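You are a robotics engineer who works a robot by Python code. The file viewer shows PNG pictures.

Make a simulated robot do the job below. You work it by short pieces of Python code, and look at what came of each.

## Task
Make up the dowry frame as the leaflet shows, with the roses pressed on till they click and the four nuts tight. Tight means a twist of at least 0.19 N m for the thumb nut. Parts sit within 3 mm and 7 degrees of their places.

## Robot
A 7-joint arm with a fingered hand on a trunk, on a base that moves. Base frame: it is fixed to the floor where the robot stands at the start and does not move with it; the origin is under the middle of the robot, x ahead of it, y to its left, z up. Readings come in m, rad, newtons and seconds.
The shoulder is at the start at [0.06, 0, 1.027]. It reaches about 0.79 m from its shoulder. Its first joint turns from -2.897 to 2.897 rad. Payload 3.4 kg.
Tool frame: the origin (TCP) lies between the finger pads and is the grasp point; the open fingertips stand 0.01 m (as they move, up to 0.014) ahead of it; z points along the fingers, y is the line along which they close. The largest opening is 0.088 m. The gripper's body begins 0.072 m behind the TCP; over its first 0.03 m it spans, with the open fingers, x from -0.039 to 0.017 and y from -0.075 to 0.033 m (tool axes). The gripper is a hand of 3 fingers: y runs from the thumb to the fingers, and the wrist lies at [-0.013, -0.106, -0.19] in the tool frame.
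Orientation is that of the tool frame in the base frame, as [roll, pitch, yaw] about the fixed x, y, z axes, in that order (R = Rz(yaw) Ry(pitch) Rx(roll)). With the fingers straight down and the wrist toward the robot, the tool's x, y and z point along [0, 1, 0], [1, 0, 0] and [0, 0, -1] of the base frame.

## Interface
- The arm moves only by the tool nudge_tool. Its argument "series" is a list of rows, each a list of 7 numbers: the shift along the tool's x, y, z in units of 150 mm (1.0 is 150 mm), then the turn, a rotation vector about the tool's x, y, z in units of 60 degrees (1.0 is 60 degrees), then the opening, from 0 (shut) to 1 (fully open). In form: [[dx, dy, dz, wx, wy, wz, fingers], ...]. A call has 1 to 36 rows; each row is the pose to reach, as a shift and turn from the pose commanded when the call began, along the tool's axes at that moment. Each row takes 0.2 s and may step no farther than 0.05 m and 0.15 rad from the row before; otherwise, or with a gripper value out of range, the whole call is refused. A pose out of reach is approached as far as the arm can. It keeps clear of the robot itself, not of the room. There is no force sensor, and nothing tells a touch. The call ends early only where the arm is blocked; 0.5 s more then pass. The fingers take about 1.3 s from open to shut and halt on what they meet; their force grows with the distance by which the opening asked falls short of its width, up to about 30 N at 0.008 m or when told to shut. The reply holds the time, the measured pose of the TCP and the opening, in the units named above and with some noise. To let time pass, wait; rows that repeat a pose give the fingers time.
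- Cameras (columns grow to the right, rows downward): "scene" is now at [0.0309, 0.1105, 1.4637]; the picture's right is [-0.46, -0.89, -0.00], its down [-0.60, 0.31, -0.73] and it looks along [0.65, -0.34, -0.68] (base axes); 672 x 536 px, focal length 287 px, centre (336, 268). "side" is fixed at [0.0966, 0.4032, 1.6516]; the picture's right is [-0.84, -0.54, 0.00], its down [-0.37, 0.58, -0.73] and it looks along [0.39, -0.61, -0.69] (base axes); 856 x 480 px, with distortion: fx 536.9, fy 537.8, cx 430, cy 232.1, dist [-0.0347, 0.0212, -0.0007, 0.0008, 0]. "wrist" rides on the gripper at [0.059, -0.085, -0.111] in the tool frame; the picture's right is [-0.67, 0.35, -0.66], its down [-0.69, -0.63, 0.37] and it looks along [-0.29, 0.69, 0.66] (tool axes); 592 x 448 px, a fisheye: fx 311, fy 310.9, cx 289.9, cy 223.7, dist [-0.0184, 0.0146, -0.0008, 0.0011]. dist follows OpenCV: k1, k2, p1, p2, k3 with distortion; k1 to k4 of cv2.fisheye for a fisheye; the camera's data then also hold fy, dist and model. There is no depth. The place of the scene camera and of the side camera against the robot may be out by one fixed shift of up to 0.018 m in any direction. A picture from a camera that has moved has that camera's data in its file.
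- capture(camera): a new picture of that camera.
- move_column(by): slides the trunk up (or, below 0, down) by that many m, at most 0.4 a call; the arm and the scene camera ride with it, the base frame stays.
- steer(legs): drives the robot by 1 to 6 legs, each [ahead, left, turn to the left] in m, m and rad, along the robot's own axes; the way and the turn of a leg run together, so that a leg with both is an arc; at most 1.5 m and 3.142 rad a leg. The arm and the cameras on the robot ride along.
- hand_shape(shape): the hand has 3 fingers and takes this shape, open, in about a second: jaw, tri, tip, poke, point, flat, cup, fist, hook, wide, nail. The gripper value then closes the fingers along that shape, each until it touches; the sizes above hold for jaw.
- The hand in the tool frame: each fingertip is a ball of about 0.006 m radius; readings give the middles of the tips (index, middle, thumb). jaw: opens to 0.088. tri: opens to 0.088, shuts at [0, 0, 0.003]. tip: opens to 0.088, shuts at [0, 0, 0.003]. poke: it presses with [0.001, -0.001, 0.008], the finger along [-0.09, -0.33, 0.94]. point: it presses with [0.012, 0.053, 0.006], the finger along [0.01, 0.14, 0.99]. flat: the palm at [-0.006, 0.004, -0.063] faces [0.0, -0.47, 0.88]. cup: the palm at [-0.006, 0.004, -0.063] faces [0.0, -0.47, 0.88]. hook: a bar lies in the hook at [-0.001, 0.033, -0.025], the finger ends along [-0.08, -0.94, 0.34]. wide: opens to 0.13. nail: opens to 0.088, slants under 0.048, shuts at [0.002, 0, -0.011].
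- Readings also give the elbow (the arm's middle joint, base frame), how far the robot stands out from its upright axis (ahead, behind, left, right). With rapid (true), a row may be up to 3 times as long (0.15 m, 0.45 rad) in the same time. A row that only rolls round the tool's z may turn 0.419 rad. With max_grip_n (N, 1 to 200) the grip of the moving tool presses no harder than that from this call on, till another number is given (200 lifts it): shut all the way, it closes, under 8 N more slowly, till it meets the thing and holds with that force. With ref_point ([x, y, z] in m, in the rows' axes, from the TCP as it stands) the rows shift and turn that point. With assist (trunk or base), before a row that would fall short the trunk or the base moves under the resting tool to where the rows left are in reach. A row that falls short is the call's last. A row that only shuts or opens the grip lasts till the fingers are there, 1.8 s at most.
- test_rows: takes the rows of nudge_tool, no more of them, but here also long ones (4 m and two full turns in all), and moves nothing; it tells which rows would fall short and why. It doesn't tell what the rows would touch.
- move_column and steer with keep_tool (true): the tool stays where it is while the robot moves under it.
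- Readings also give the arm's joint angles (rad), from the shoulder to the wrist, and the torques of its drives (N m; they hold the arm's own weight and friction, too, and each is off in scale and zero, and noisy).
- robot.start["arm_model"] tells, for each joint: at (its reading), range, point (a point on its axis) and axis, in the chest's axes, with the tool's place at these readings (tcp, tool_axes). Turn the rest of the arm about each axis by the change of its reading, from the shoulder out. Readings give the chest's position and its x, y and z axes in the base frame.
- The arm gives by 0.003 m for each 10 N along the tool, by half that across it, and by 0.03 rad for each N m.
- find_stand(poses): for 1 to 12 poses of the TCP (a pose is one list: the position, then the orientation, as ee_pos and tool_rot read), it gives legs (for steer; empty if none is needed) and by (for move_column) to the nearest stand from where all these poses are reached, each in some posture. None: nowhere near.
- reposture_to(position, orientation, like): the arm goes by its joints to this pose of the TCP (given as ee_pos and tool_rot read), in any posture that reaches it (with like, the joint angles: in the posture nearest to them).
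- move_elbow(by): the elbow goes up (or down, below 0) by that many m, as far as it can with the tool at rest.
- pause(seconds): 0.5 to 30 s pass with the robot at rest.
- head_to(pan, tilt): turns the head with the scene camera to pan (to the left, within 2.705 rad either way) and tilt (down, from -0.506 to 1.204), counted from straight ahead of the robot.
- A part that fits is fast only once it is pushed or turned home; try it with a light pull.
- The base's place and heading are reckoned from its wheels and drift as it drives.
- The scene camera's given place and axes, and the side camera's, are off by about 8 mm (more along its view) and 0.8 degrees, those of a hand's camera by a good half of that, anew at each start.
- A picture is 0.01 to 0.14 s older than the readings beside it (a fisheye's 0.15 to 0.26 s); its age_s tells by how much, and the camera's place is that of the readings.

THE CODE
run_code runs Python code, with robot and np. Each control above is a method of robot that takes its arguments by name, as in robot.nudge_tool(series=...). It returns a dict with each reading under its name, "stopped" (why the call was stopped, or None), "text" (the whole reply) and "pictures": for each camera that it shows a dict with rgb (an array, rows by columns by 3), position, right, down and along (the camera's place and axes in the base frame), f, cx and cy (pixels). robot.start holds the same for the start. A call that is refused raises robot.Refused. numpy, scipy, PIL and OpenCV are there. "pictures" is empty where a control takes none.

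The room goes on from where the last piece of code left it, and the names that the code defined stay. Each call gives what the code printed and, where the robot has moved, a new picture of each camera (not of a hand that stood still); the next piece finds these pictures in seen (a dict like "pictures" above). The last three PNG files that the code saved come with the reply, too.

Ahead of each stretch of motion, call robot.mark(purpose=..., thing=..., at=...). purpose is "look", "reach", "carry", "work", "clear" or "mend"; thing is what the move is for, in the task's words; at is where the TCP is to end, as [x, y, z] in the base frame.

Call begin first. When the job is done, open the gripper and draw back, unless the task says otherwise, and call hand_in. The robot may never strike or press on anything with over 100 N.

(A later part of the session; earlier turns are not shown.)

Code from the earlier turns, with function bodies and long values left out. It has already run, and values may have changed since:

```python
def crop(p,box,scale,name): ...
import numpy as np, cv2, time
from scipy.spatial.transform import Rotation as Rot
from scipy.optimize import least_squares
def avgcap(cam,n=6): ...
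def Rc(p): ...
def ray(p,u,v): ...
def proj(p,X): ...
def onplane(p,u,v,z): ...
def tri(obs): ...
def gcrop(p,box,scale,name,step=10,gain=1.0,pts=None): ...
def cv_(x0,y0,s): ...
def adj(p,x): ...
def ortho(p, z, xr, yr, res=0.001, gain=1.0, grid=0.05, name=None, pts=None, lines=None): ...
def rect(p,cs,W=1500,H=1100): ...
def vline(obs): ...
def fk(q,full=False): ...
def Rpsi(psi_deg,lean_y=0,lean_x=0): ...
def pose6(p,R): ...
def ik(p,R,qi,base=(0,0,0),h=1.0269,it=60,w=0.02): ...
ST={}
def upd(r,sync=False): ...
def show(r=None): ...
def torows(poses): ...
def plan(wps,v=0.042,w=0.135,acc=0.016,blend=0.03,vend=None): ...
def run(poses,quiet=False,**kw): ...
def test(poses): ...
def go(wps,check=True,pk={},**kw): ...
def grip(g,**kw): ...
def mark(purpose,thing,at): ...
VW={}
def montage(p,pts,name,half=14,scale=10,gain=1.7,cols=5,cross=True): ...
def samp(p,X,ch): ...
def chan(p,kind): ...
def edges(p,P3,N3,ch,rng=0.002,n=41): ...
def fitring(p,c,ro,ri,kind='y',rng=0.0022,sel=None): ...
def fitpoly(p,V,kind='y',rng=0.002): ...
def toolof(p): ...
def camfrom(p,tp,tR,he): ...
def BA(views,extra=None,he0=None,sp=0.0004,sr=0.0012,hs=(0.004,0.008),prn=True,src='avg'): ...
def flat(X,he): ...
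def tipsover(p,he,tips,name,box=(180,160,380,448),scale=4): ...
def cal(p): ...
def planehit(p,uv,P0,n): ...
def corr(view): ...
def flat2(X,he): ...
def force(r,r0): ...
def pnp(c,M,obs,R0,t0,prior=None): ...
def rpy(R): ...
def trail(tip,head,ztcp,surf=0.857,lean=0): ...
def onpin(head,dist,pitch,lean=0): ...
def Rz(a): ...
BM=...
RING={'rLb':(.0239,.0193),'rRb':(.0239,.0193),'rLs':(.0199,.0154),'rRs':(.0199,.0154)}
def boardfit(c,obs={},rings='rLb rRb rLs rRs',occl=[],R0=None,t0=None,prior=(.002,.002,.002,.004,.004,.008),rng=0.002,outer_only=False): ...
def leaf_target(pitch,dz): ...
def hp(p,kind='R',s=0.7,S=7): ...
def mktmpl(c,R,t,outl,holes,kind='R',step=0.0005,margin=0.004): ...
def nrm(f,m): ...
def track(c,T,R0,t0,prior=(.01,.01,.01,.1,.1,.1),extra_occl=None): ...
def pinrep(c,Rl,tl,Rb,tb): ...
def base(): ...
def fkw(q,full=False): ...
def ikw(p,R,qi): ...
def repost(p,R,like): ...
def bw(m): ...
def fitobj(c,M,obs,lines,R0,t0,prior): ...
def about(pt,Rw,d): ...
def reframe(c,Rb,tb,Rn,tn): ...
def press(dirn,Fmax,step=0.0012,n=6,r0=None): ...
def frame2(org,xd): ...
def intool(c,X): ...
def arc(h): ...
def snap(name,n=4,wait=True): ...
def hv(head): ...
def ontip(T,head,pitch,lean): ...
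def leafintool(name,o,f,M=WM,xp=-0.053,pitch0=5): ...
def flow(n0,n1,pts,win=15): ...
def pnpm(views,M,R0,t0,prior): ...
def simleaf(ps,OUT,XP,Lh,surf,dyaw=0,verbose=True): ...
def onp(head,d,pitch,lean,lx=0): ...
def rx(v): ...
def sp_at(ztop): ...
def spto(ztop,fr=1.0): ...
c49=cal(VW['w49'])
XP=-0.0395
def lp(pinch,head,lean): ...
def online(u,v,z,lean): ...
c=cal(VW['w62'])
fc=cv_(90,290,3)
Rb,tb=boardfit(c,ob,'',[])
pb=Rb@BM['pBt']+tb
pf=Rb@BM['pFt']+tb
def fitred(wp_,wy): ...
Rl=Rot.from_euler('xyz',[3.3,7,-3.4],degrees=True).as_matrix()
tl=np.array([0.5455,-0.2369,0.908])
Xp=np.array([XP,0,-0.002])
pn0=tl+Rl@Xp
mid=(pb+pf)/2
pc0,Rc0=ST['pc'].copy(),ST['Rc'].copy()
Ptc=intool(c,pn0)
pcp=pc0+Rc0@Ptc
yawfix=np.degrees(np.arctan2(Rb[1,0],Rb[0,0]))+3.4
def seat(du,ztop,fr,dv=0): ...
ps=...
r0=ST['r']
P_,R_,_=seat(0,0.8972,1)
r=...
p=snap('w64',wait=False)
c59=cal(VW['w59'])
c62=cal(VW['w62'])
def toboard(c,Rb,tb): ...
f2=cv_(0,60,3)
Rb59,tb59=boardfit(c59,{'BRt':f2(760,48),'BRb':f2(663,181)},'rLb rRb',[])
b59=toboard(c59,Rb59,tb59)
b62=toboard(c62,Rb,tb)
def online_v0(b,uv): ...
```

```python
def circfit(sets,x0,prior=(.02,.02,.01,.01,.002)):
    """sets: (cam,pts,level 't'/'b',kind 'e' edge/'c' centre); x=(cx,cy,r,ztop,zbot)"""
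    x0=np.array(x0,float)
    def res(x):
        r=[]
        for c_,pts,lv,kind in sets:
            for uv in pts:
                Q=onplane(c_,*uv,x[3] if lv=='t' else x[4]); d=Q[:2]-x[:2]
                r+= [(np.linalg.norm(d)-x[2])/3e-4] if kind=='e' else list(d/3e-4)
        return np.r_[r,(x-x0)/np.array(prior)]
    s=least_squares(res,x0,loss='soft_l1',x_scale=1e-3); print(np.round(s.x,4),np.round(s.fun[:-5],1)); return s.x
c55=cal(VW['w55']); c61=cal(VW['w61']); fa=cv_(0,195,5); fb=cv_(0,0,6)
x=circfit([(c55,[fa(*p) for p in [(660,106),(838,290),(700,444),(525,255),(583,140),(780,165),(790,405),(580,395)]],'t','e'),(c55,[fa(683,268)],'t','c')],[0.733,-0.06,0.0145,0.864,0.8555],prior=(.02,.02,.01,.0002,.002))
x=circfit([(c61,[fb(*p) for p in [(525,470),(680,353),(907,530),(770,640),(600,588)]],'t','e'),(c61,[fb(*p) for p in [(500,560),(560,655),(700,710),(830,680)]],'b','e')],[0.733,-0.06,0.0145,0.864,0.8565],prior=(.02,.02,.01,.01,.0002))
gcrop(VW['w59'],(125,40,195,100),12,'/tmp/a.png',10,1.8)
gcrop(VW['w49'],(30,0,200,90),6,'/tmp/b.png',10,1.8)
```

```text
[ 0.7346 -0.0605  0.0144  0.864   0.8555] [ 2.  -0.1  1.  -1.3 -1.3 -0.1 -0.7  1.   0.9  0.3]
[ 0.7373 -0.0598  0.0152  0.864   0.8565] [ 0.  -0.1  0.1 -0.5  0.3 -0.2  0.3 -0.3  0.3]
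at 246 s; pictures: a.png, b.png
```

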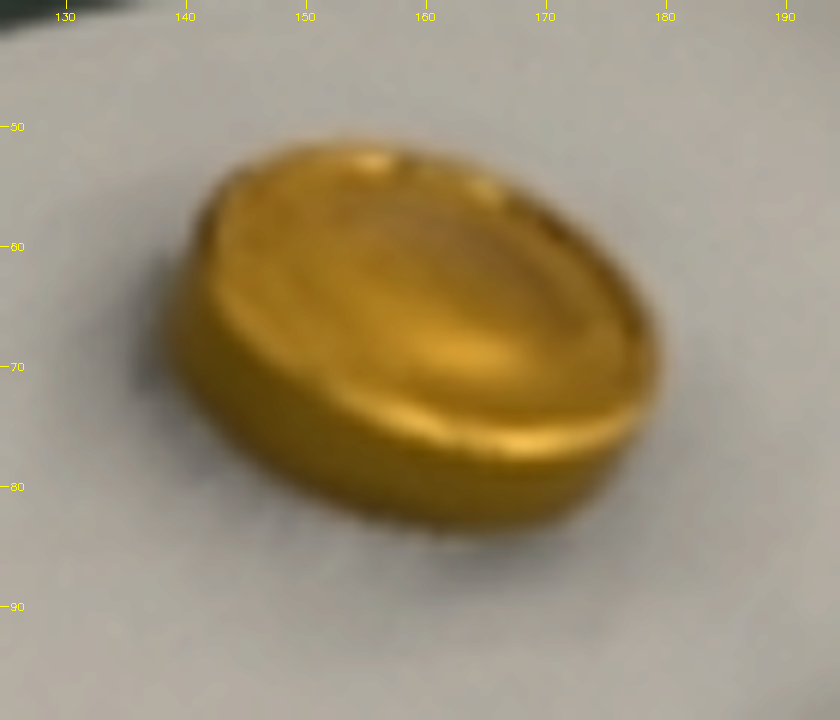

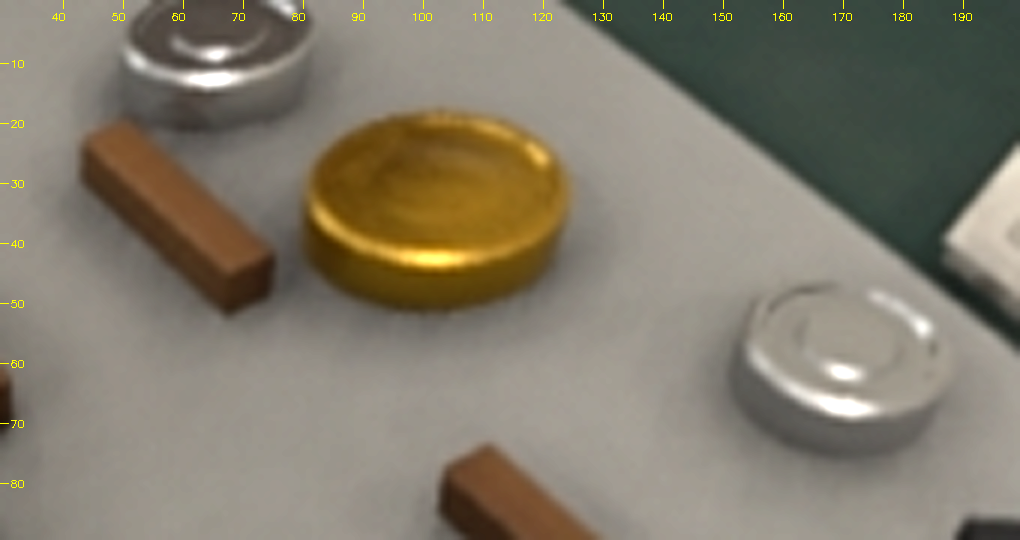

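```python
fa=cv_(125,40,12); fb=cv_(30,0,6)
G2=circfit([(c59,[fa(*p) for p in [(195,225),(330,140),(480,170),(620,270),(660,370),(530,460),(380,428),(240,335)]],'t','e'),(c59,[fa(*p) for p in [(165,350),(250,465),(380,522),(480,533),(590,490)]],'b','e')],[0.6975,-0.372,0.0185,0.864,0.8562],prior=(.02,.02,.01,.01,.0002))
G1=circfit([(c49,[fb(*p) for p in [(305,200),(350,135),(440,110),(540,138),(572,190),(520,252),(430,268),(340,245)]],'t','e'),(c49,[fb(*p) for p in [(308,255),(360,297),(430,310),(510,295),(555,260)]],'b','e')],[0.712,0.002,0.0185,0.864,0.8562],prior=(.02,.02,.01,.01,.0002))
Si2=circfit([(c49,[fb(*p) for p in [(742,340),(770,295),(840,283),(920,308),(955,365),(860,420),(780,390)]],'t','e'),(c49,[fb(*p) for p in [(730,380),(780,438),(850,455),(920,435)]],'b','e')],[0.733,-0.06,0.0145,0.864,0.8562],prior=(.02,.02,.01,.01,.0002))
Si1=circfit([(c49,[fb(*p) for p in [(121,45),(140,70),(215,86),(290,62),(315,25)]],'t','e'),(c49,[fb(*p) for p in [(120,95),(160,122),(220,127),(290,100)]],'b','e')],[0.711,0.056,0.0145,0.864,0.8562],prior=(.02,.02,.0003,.0005,.0002))
for p_ in [(82,143),(122,120),(274,255),(228,280),(443,470),(490,444)]: print(np.round(onplane(c49,*fb(*p_),0.864),4))
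ortho(c49,0.860,(0.58,0.80),(-0.16,0.10),res=0.0003,gain=1.6,grid=0.02,name='/tmp/a.png');
print(RING)
```

```text
[ 0.6989 -0.3761  0.0192  0.8641  0.8562] [-1.8  0.7  2.  -0.2 -0.8  3.1  2.  -0.3 -2.8  0.8  0.4 -0.6 -2.4]
[0.7154 0.0013 0.0194 0.8634 0.8562] [-0.1 -2.9  2.4  1.4 -1.5 -0.7  1.1  1.6 -1.7 -0.1  0.6  0.1 -0.6]
[ 0.7373 -0.0602  0.0152  0.8629  0.8562] [ 0.4 -1.1 -0.5  3.2  0.3  0.6 -0.5  0.4  1.  -0.7 -1.7]
[0.7141 0.0554 0.0147 0.8637 0.8563] [ 0.1  0.   1.4 -1.1  1.7 -0.  -0.5  0.5 -0.6]
[0.6823 0.0429 0.864 ]
[0.6897 0.044  0.864 ]
[0.6869 0.0024 0.864 ]
[0.6792 0.0021 0.864 ]
[ 0.6766 -0.0452  0.864 ]
[ 0.684  -0.0455  0.864 ]
{'rLb': (0.0239, 0.0193), 'rRb': (0.0239, 0.0193), 'rLs': (0.0199, 0.0154), 'rRs': (0.0199, 0.0154)}
at 246 s; pictures: a.png
```

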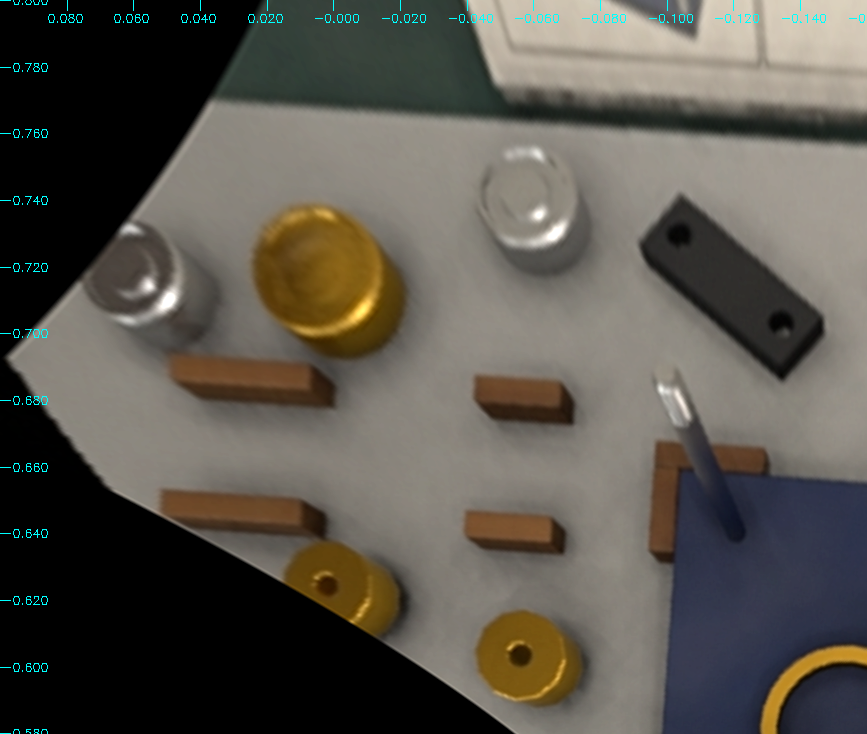

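```python
Gc=np.array([0.6985,-0.3755,0.864]); Rc_=Rpsi(20,lean_x=-1.5); Pj=np.array([-0.001,0,0.002])
pg=Gc-Rc_@Pj; pg[2]=0.8557+0.0067+0.003
mark('reach','gold coin',pg)
r=robot.hand_shape(shape='jaw'); upd(r); ST['g']=1.0
wp=[([0.62,-0.31,0.945],Rpsi(45),0.6),([0.69,-0.37,0.925],Rc_,0.56),(pg+[0,0,0.028],Rc_,0.56)]
r=go(wp,pk=dict(v=0.04,w=0.14,acc=0.014,blend=0.03))
p=snap('w65'); show(); gcrop(p,(170,180,380,400),5,'/tmp/a.png',20,1.6)
```

```text
t 251.1 stop None p [0.6984, -0.3741, 0.8954] err mm [0.3 0.5 2. ] deg [-0.19 -0.15 -0.05] gap 0.0496 tips [[0.0047, 0.0308, 0.0032], [-0.0082, 0.0307, 0.0031], [0.0001, -0.031, 0.0028]]
   q [1.107, 1.171, 1.353, 1.494, -1.044, 0.735, -0.171] tau [0.26, -10.71, 6.78, -2.09, 0.16, -0.4, -0.01] base [0.109, -0.2492, -0.075] chest z 1.0274
t 251.6 stop None p [0.6983, -0.3744, 0.8958] err mm [0.2 0.2 2.4] deg [-0.19 -0.15 -0.05] gap 0.0496 tips [[0.0047, 0.0308, 0.0032], [-0.0082, 0.0307, 0.0031], [0.0001, -0.031, 0.0028]]
   q [1.108, 1.169, 1.354, 1.494, -1.044, 0.735, -0.173] tau [-0.17, -10.26, 6.51, -2.1, 0.08, -0.49, 0.04] base [0.109, -0.2492, -0.075] chest z 1.0274
at 252 s; pictures: scene, wrist, side, a.png
```

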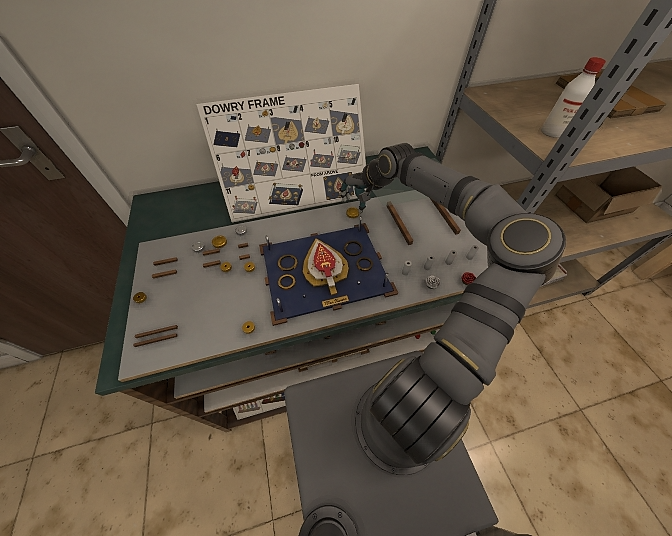

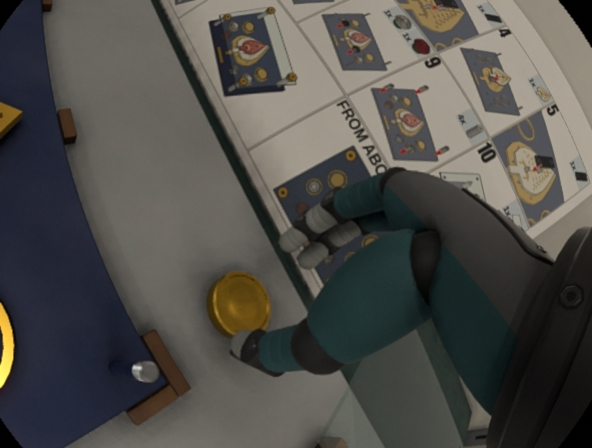

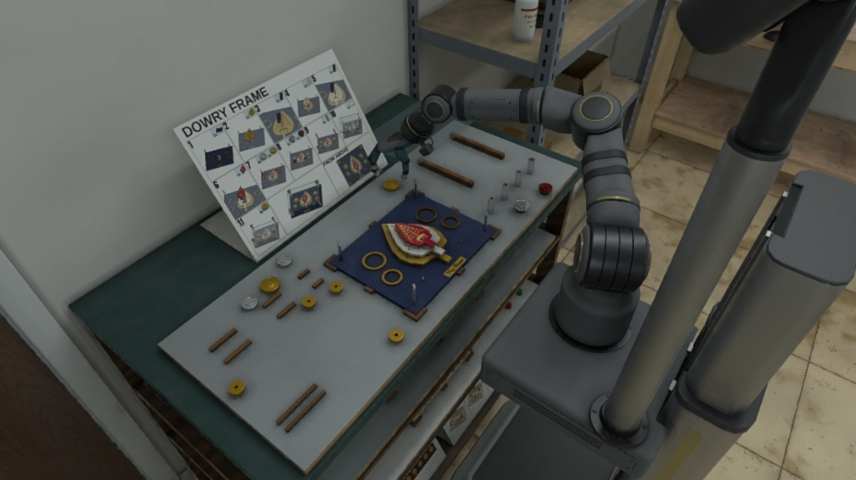

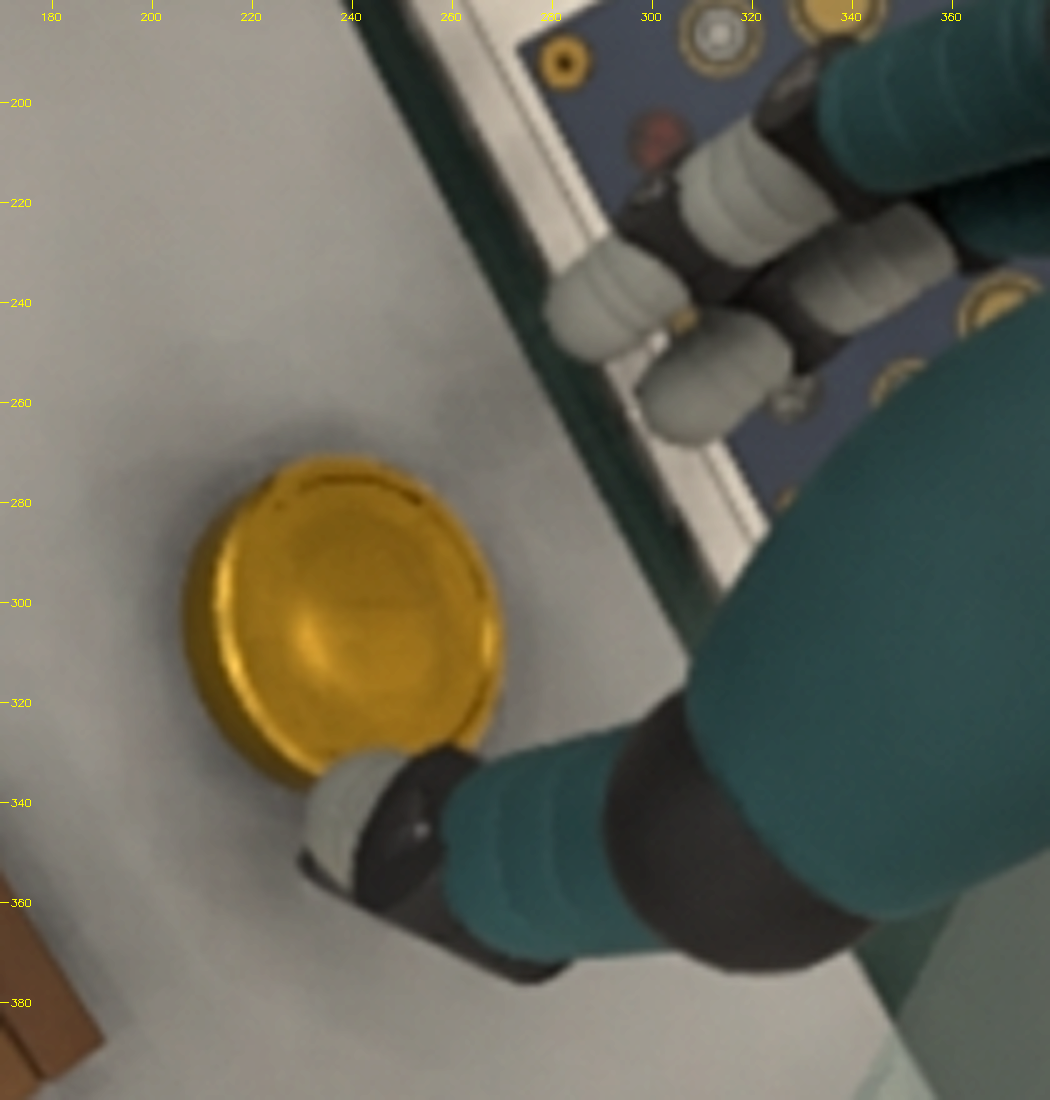

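```python
from scipy.ndimage import map_coordinates, gaussian_filter1d
def cylfit(c,t0,R0,r0,h0,ch,occl,prior,rngpx=4,name=None,box=None,sign=1,minw=0.3):
    """silhouette fit; x = dt(3), tilt(2), dr, dh ; ch is bright inside (sign=1), or any edge (sign=0)"""
    a=np.linspace(0,2*np.pi,90,endpoint=False); N=np.c_[np.cos(a),np.sin(a),0*a]; x=np.zeros(7); prior=np.array(prior,float)
    def pts(x,idx=None):
        R=Rot.from_rotvec(R0@np.r_[x[3:5],0]).as_matrix()@R0; r=r0+x[5]; h=h0+x[6]
        Q=np.vstack([N*r,N*r-[0,0,h]]); Q=Q if idx is None else Q[idx]
        return proj(c,Q@R.T+t0+x[:3])
    for it,rg in enumerate((rngpx*2,rngpx,rngpx*0.6,rngpx*0.5)):
        uv=pts(x); idx=cv2.convexHull(np.float32(uv),returnPoints=False).ravel(); U=uv[idx]
        T=np.roll(U,-1,0)-np.roll(U,1,0); n=np.c_[T[:,1],-T[:,0]]; n/=np.linalg.norm(n,axis=1,keepdims=True); n*=np.sign(((U-U.mean(0))*n).sum(1))[:,None]
        ok=np.array([3<u<589 and 3<v<445 and all(cv2.pointPolygonTest(np.float32(pl),(float(u),float(v)),True)<-3 for pl in occl) for u,v in U])
        idx,U,n=idx[ok],U[ok],n[ok]; t=np.linspace(-rg,rg,41); S=U[:,None]+n[:,None]*t[None,:,None]
        s=map_coordinates(ch,[S[...,1],S[...,0]],order=1); g=-gaussian_filter1d(s,max(1,0.5/(t[1]-t[0])),axis=1,order=1,mode='nearest'); g=np.abs(g) if sign==0 else g*sign
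        i=g.argmax(1); w=g.max(1); m=(w>minw*np.median(w))&(i>0)&(i<40); E=(U+n*t[i][:,None])[m]; idx,n=idx[m],n[m]
        sol=least_squares(lambda x:np.r_[((pts(x,idx)-E)*n).sum(1)/0.6,x/prior],x,loss='cauchy',x_scale=1e-3); x=sol.x
    R=Rot.from_rotvec(R0@np.r_[x[3:5],0]).as_matrix()@R0
    print('cyl',np.round(t0+x[:3],4),'tilt',np.round(np.degrees(x[3:5]),1),'r,h',np.round([(r0+x[5])*1e3,(h0+x[6])*1e3],1),'n',len(E),'med px',np.round(np.median(np.abs(sol.fun[:-7]))*.6,2))
    if name:
        m=E.mean(0).astype(int); gcrop(c,box or (m[0]-65,m[1]-65,m[0]+65,m[1]+65),7,name,10,1.6,pts=np.vstack([pts(x)[::2]]))
    return t0+x[:3],R,r0+x[5],h0+x[6]
def yel(c): F=c['f32']; return (F[...,0]+F[...,1])/2-F[...,2]
def lum(c): return c['f32'].mean(2)
c=cal(VW['w65'])
tc,Rcn,rg_,hg_=cylfit(c,Gc+[0,0,0.0005],np.eye(3),0.0185,0.008,yel(c),[[(228,350),(232,335),(245,327),(270,327),(270,380)]],(.01,.01,.0002,1e-4,1e-4,.002,.002),name='/tmp/a.png')
print(ST['pc']-c['tp'])
```

```text
cyl [ 0.6988 -0.3759  0.8645] tilt [-0. -0.] r,h [18.9  0.4] n 70 med px 0.09
[-0.00013103 -0.00064624 -0.00292994]
at 252 s; pictures: a.png
```

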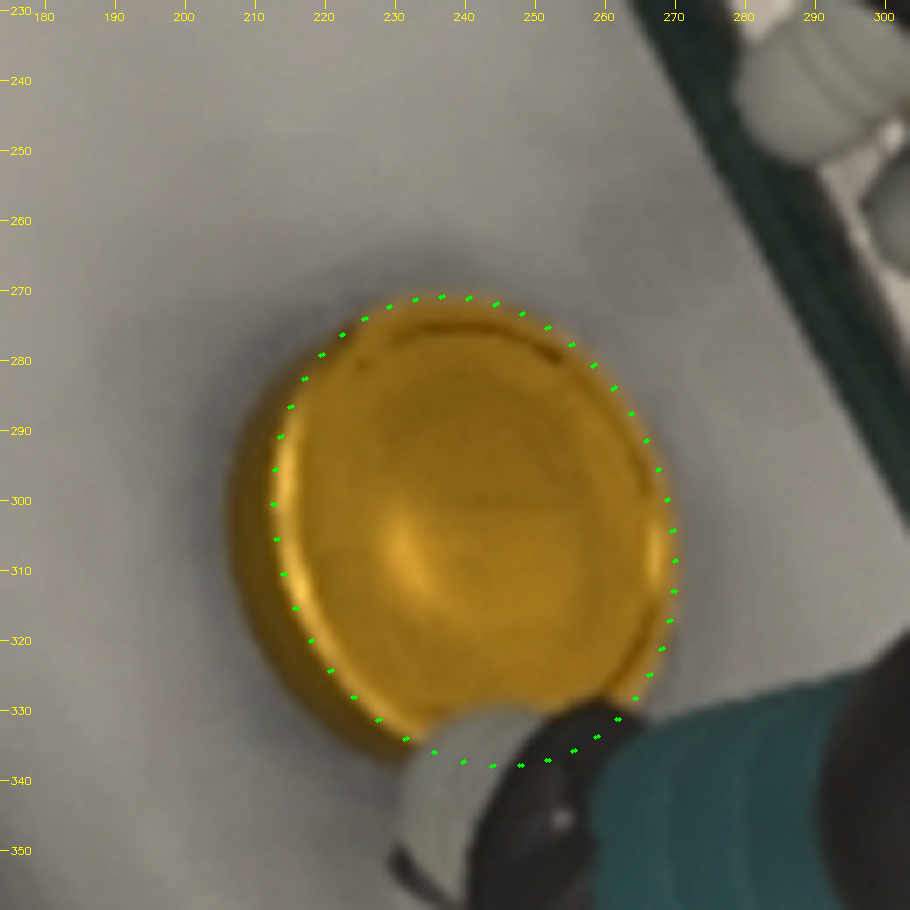

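```python
def sat(c): F=c['f32']+6; return (F[...,0]-F[...,2])/(F[...,0]+F[...,2])*100
occ=[[(228,350),(232,335),(245,327),(270,327),(270,380)]]
cylfit(c,tc,np.eye(3),0.0187,0.008,sat(c),occ,(.01,.01,.0002,1e-4,1e-4,.002,.002),rngpx=2)
Rc_=Rpsi(20); dpx=ST['pc']-c['tp']
pg=tc-Rc_@[-0.001,0,0]+dpx; pg[2]=tc[2]-0.0018+0.003+dpx[2]; print(pg)
r0=ST['r']
r=go([(pg,Rc_,0.56)],pk=dict(v=0.014,acc=0.008)); print(force(r,r0))
r=grip(0.0,max_grip_n=8)
p0=ST['pc'].copy()
mark('carry','gold coin',[0.5676,-0.3235,0.878])
r=run([(p0+[0,0,h],Rc_,0.0) for h in (0.005,0.014,0.025)])
p=snap('w66',wait=False); gcrop(p,(190,200,380,380),5,'/tmp/a.png',20,1.6)
```

```text
cyl [ 0.6987 -0.376   0.8645] tilt [-0.  0.] r,h [18.6  7.6] n 73 med px 0.07
[ 0.69830781 -0.37564179  0.86277064]
t 252.8 stop None p [0.6978, -0.3755, 0.8653] err mm [-0.5  0.1  2.5] deg [ 0.15 -0.41  0.01] gap 0.0496 tips [[0.0047, 0.0308, 0.0032], [-0.0082, 0.0307, 0.0031], [0.0001, -0.031, 0.0028]]
   q [1.079, 1.204, 1.293, 1.487, -1.063, 0.698, -0.175] tau [-0.33, -10.15, 6.15, -1.8, 0.06, -0.48, 0.04] base [0.109, -0.2492, -0.075] chest z 1.0274
[-0.54116346 -0.26691609  1.22363207]
t 254.3 stop None p [0.6976, -0.3755, 0.8656] err mm [-0.7  0.1  2.8] deg [ 0.14 -0.23  0.01] gap 0.0309 tips [[0.0046, 0.0203, 0.004], [-0.0087, 0.0204, 0.0034], [0.0002, -0.0239, 0.0034]]
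   q [1.079, 1.203, 1.293, 1.487, -1.063, 0.698, -0.175] tau [-0.09, -9.92, 6.35, -1.66, 0.06, -0.53, 0.01] base [0.109, -0.2492, -0.075] chest z 1.0274
t 255.4 stop None p [0.6985, -0.3751, 0.8902] err mm [0.2 0.5 2.4] deg [ 0.15 -0.41 -0.05] gap 0.0303 tips [[0.0058, 0.0196, 0.0026], [-0.0089, 0.0202, 0.0025], [0.0002, -0.0239, 0.0034]]
   q [1.091, 1.18, 1.346, 1.475, -1.049, 0.756, -0.173] tau [-0.23, -10.86, 6.8, -2.37, 0.15, -0.41, 0.02] base [0.109, -0.2492, -0.075] chest z 1.0253
at 255 s; pictures: scene, wrist, side, a.png
```

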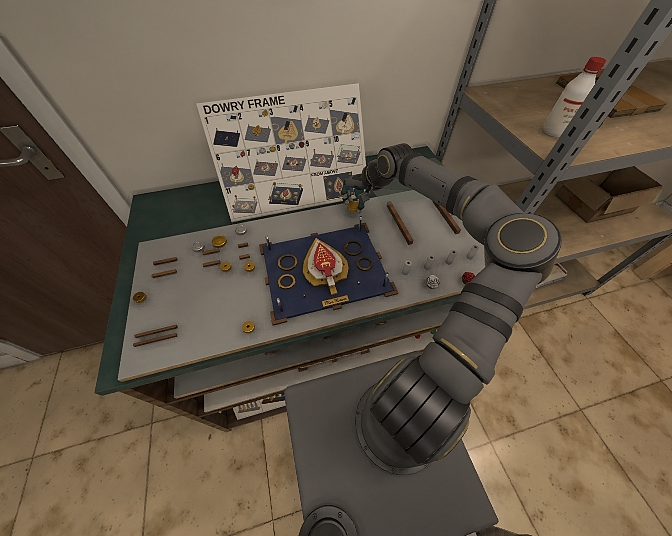

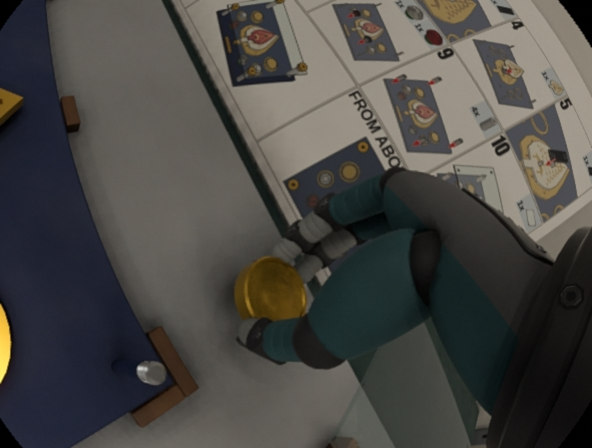

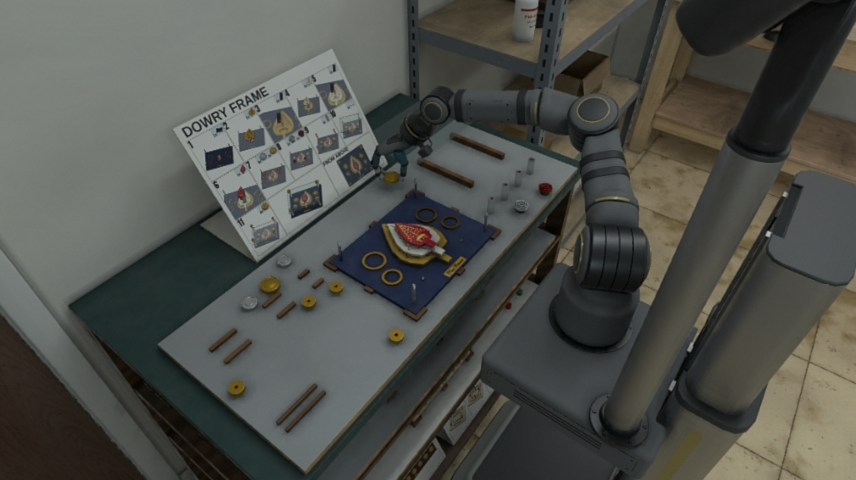

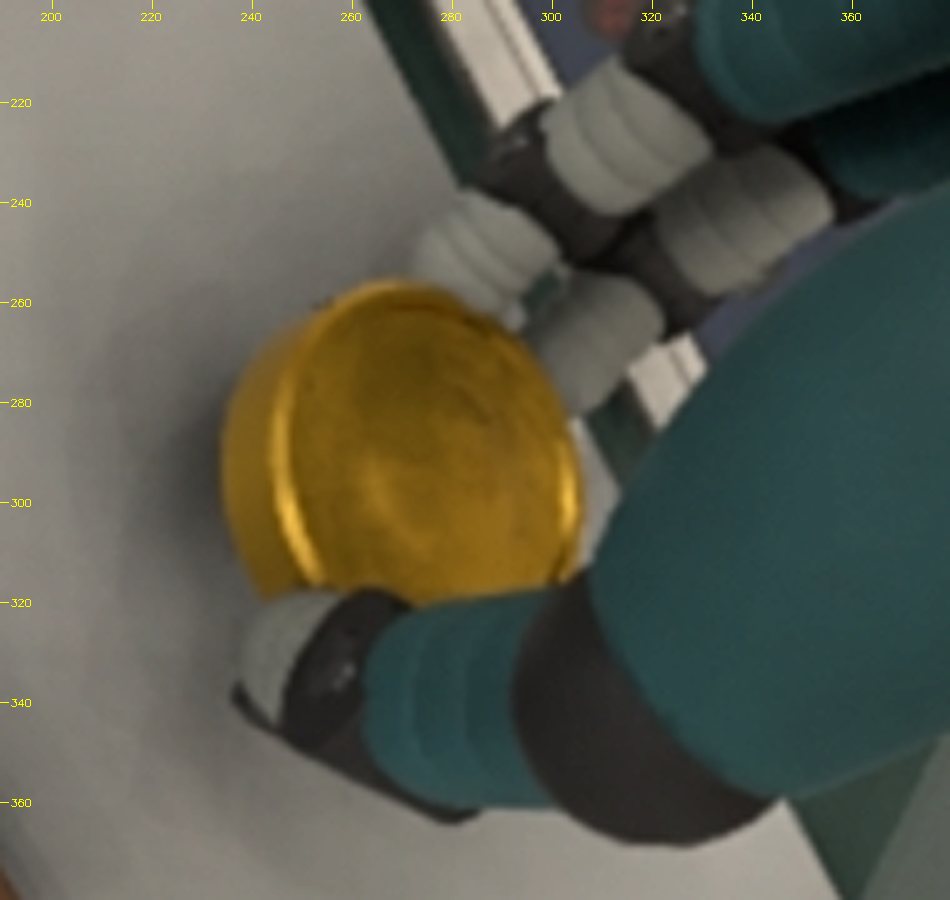

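```python
c=cal(VW['w66']); OCG=[[(236,340),(240,322),(255,316),(295,317),(306,310),(312,295),(380,235),(380,380),(240,380)]]
RC,HC=0.0186,0.0077
tc,Rcn,_,_=cylfit(c,c['tp']+c['tR']@[-0.001,-0.0012,0.0012],c['tR']@np.diag([1.,-1,-1]),RC,HC,sat(c),OCG,(.003,.003,.003,.03,.03,.00005,.0001),rngpx=3,name='/tmp/a.png')
tct=intool(c,tc); print(np.round(tct*1e3,1),'axis',np.round(c['tR'].T@Rcn[:,2],3))
Rr_=Rpsi(20); ring=bw(BM['rRb'])
ph=ring+[0,0,HC+0.010]-Rr_@tct+[0,0,-0.002]
wp=[([0.692,-0.368,0.93],Rr_,0.0),([0.60,-0.325,0.936],Rr_,0.0),(ph+[0,0,0.025],Rr_,0.0),(ph,Rr_,0.0,0.012)]
r=go(wp,pk=dict(v=0.035,w=0.13,acc=0.011,blend=0.025))
p=snap('w67'); show(); gcrop(p,(190,200,380,380),5,'/tmp/b.png',20,1.6)
```

```text
cyl [ 0.6983 -0.3776  0.8865] tilt [-2.   4.8] r,h [18.6  7.7] n 57 med px 0.22
[-2.2 -0.7  3.9] axis [ 0.084 -0.035 -0.996]
t 257.9 stop None p [0.5668, -0.321, 0.8913] err mm [-0.6  0.2  1.6] deg [ 0.41  0.05 -0.05] gap 0.0303 tips [[0.0058, 0.0196, 0.0026], [-0.0089, 0.0202, 0.0025], [0.0002, -0.0239, 0.0034]]
   q [1.541, 0.899, 1.499, 2.166, -1.082, 0.52, 0.108] tau [0.35, -6.25, 5.59, -2.48, 0.0, -0.6, 0.08] base [0.109, -0.2492, -0.075] chest z 1.0269
t 258.4 stop None p [0.5664, -0.3209, 0.8914] err mm [-1.   0.3  1.7] deg [ 0.41  0.05 -0.05] gap 0.0303 tips [[0.0058, 0.0196, 0.0026], [-0.0089, 0.0202, 0.0025], [0.0002, -0.0239, 0.0034]]
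   q [1.543, 0.899, 1.501, 2.168, -1.082, 0.518, 0.108] tau [-0.17, -5.78, 5.33, -2.79, 0.01, -0.51, 0.03] base [0.109, -0.2492, -0.075] chest z 1.0269
at 258 s; pictures: scene, wrist, side, a.png, b.png
```

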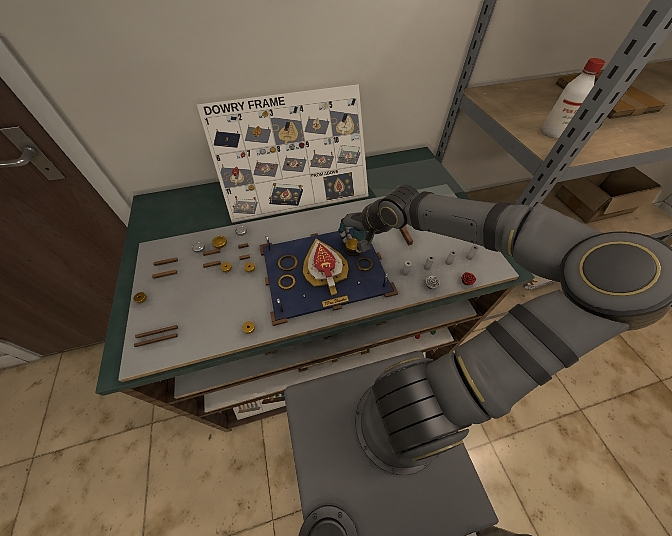

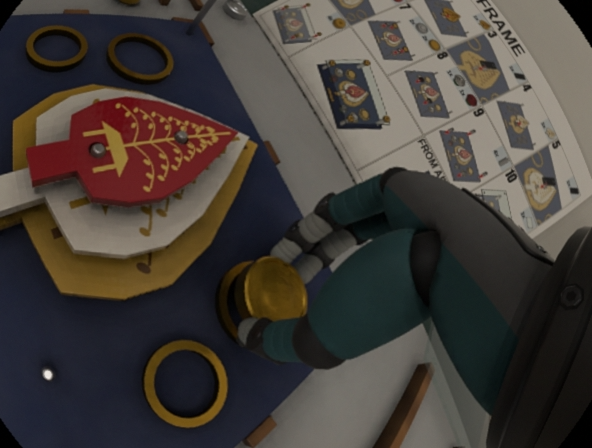

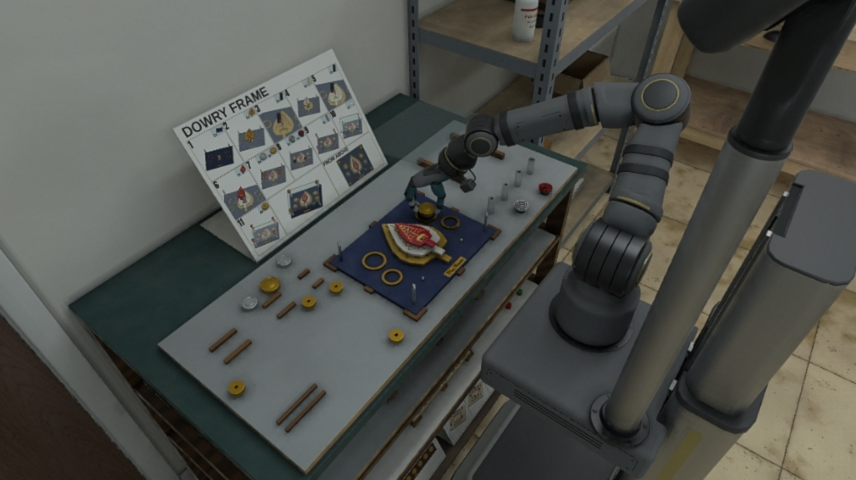

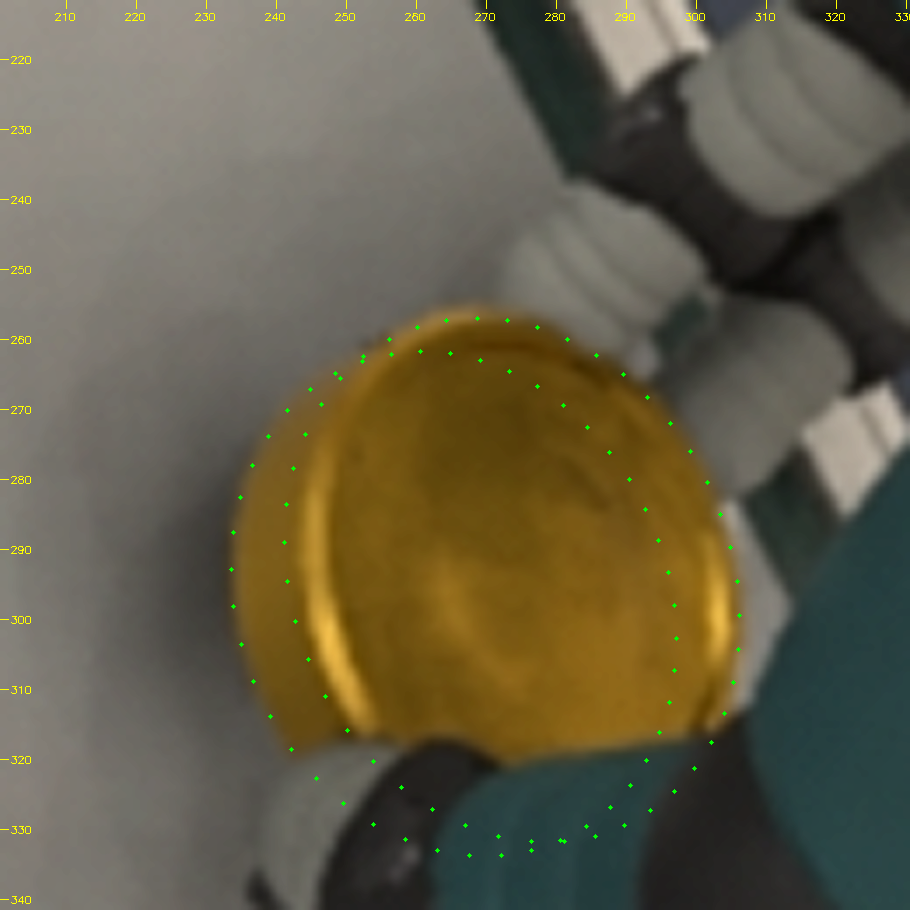

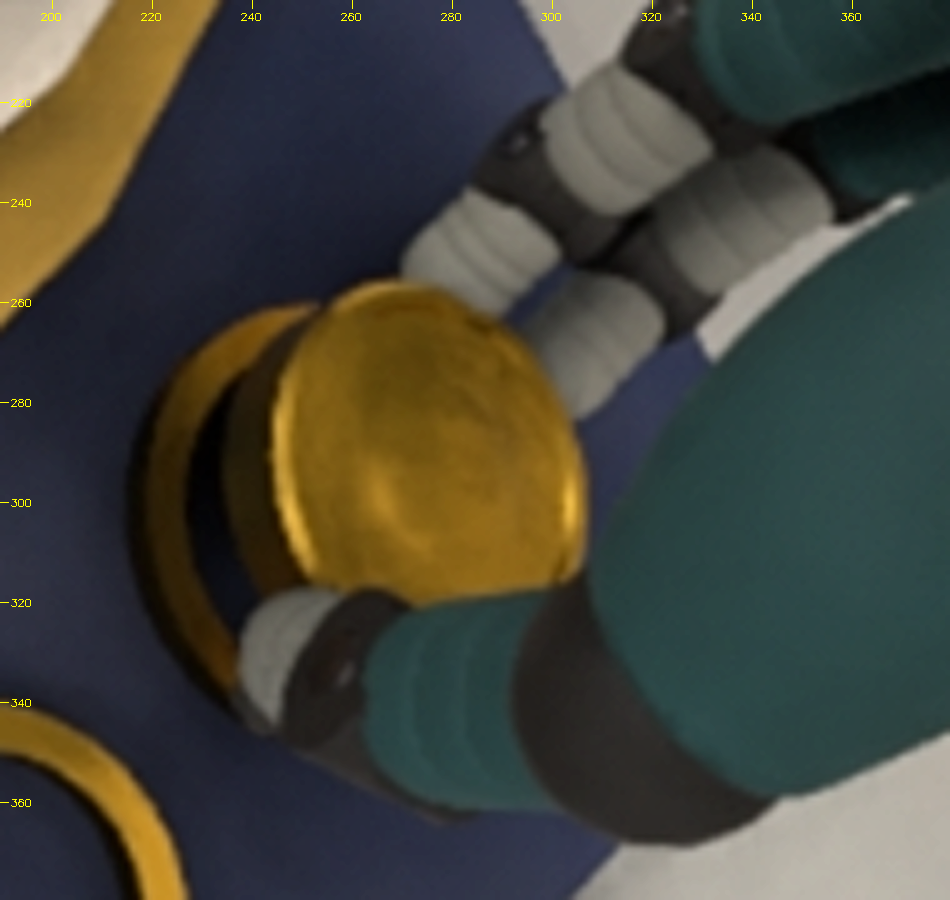

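```python
c=cal(VW['w67'])
t0_=c['tp']+c['tR']@[-0.001,-0.0012,0.0012]
tc,Rcn,_,_=cylfit(c,t0_,c['tR']@np.diag([1.,-1,-1]),0.0188,0.0,yel(c),OCG,(.003,.003,.003,.02,.02,.00005,.00001),rngpx=2,name='/tmp/a.png')
print(np.round(intool(c,tc)*1e3,1))
tc2,_,_,_=cylfit(c,t0_,c['tR']@np.diag([1.,-1,-1]),0.0188,0.0,yel(c),OCG,(.003,.003,.003,.002,.002,.00005,.00001),rngpx=2)
print(np.round(intool(c,tc2)*1e3,1))
coinpoly=[(232,290),(240,268),(262,252),(300,262),(312,300),(300,345),(236,345)]
Rb,tb=boardfit(c,{'stR':(48,374.3)},'rRb rRs rLb rLs',[coinpoly])
ring=Rb@BM['rRb']+tb; print('ring',ring,'coin-ring mm',np.round((tc-ring)*1e3,1),np.round((tc2-ring)*1e3,1))
a_=np.linspace(0,2*np.pi,40); N_=np.c_[np.cos(a_),np.sin(a_),0*a_]
gcrop(c,(130,240,320,440),5,'/tmp/b.png',20,1.8,pts=proj(c,np.vstack([Rb@BM[k]+tb+N_*r_ for k in ('rRb','rRs') for r_ in RING[k]])))
```

```text
cyl [ 0.564  -0.3226  0.8913] tilt [ 0.2 -0.1] r,h [18.8  0. ] n 54 med px 0.06
[-1.5 -2.9  0.2]
cyl [ 0.5642 -0.3227  0.891 ] tilt [ 0. -0.] r,h [18.8  0. ] n 54 med px 0.06
[-1.6 -2.7  0.5]
board shift [ 0.  -1.7  0.1 -0.2 -1.8 -2.5] edge pts 305 med px 0.18 {'stR': [0.6, -0.9]}
ring [ 0.567382   -0.32523107  0.87023971] coin-ring mm [-3.4  2.6 21. ] [-3.2  2.6 20.7]
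at 258 s; pictures: a.png, b.png
```

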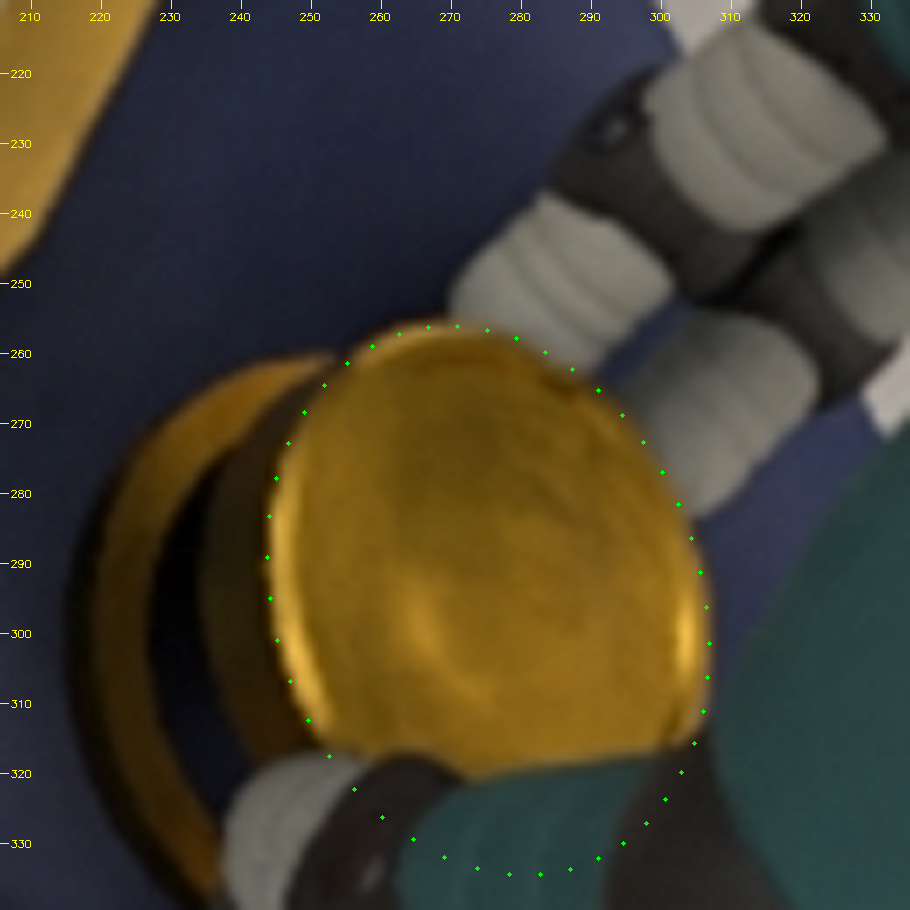

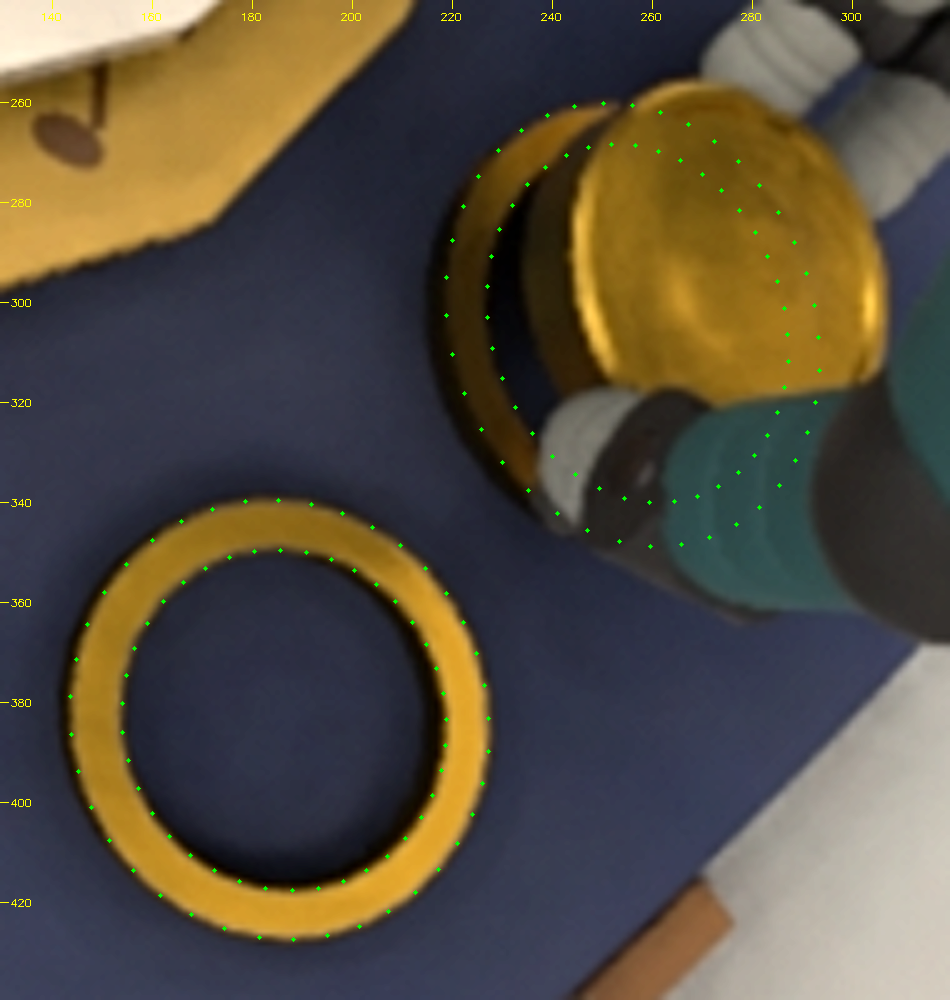

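```python
def onray(c,X,ztool):
    o=c['position']; d=X-o; k=(ztool-intool(c,o)[2])/(c['tR'][:,2]@d); return o+d*k
tcx=onray(c,tc2,0.001); print(np.round(intool(c,tcx)*1e3,1))
d=ring+[0,0,HC+0.0008]-tcx; print(d)
p0=ST['pc'].copy(); r0=ST['r']
r=run([(p0+d*[.7,.7,.3],Rr_,0.0),(p0+d*[1,1,.65],Rr_,0.0),(p0+d*[1,1,.9],Rr_,0.0),(p0+d,Rr_,0.0)]); print(force(r,r0))
p=snap('w68'); c=cal(p)
def coincheck(c,key,rr,occ,cpoly,ob={},rings='rRb rRs rLb rLs',ch=yel,t0=(-0.0016,-0.0027,0.0005),name='/tmp/a.png',zt=0.001):
    tc,_,_,_=cylfit(c,c['tp']+c['tR']@np.array(t0),c['tR']@np.diag([1.,-1,-1]),rr,0.0,ch(c),occ,(.003,.003,.003,.003,.003,.00005,.00001),rngpx=2)
    tcx=onray(c,tc,zt); Rb,tb=boardfit(c,ob,rings,[cpoly]); ring=Rb@BM[key]+tb
    print('in tool',np.round(intool(c,tc)*1e3,1),'coin top - ring mm',np.round((tcx-ring)*1e3,1),'by size',np.round((tc-ring)*1e3,1))
    gcrop(c,(190,230,330,370),7,name,10,1.8,pts=proj(c,np.vstack([ring+N_*r_ for r_ in RING[key]]+[tc+N_*rr])))
    return tcx,ring
tcx,ring=coincheck(c,'rRb',0.0188,OCG,coinpoly)
```

```text
[-1.9 -2.4  1. ]
[ 0.00276676 -0.00242312 -0.01174008]
t 259.5 stop None p [0.5705, -0.3242, 0.8811] err mm [ 0.3 -0.6  3.2] deg [ 0.41  0.05 -0.05] gap 0.0303 tips [[0.0058, 0.0196, 0.0026], [-0.0089, 0.0202, 0.0025], [0.0002, -0.0239, 0.0034]]
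   q [1.513, 0.913, 1.456, 2.157, -1.114, 0.499, 0.117] tau [-0.59, -5.66, 5.19, -2.89, -0.08, -0.6, 0.04] base [0.109, -0.2492, -0.075] chest z 1.027
[-1.5321502  -0.13313791  1.55268965]
cyl [ 0.5682 -0.326   0.8807] tilt [0. 0.] r,h [18.8  0. ] n 51 med px 0.06
board shift [ 0.8 -2.2  1.1 -0.1 -1.5 -2.6] edge pts 295 med px 0.2 {}
in tool [-1.4 -3.   0.1] coin top - ring mm [ 0.8 -0.4  8.5] by size [ 0.  -0.2  9.4]
at 260 s; pictures: scene, wrist, side, a.png
```

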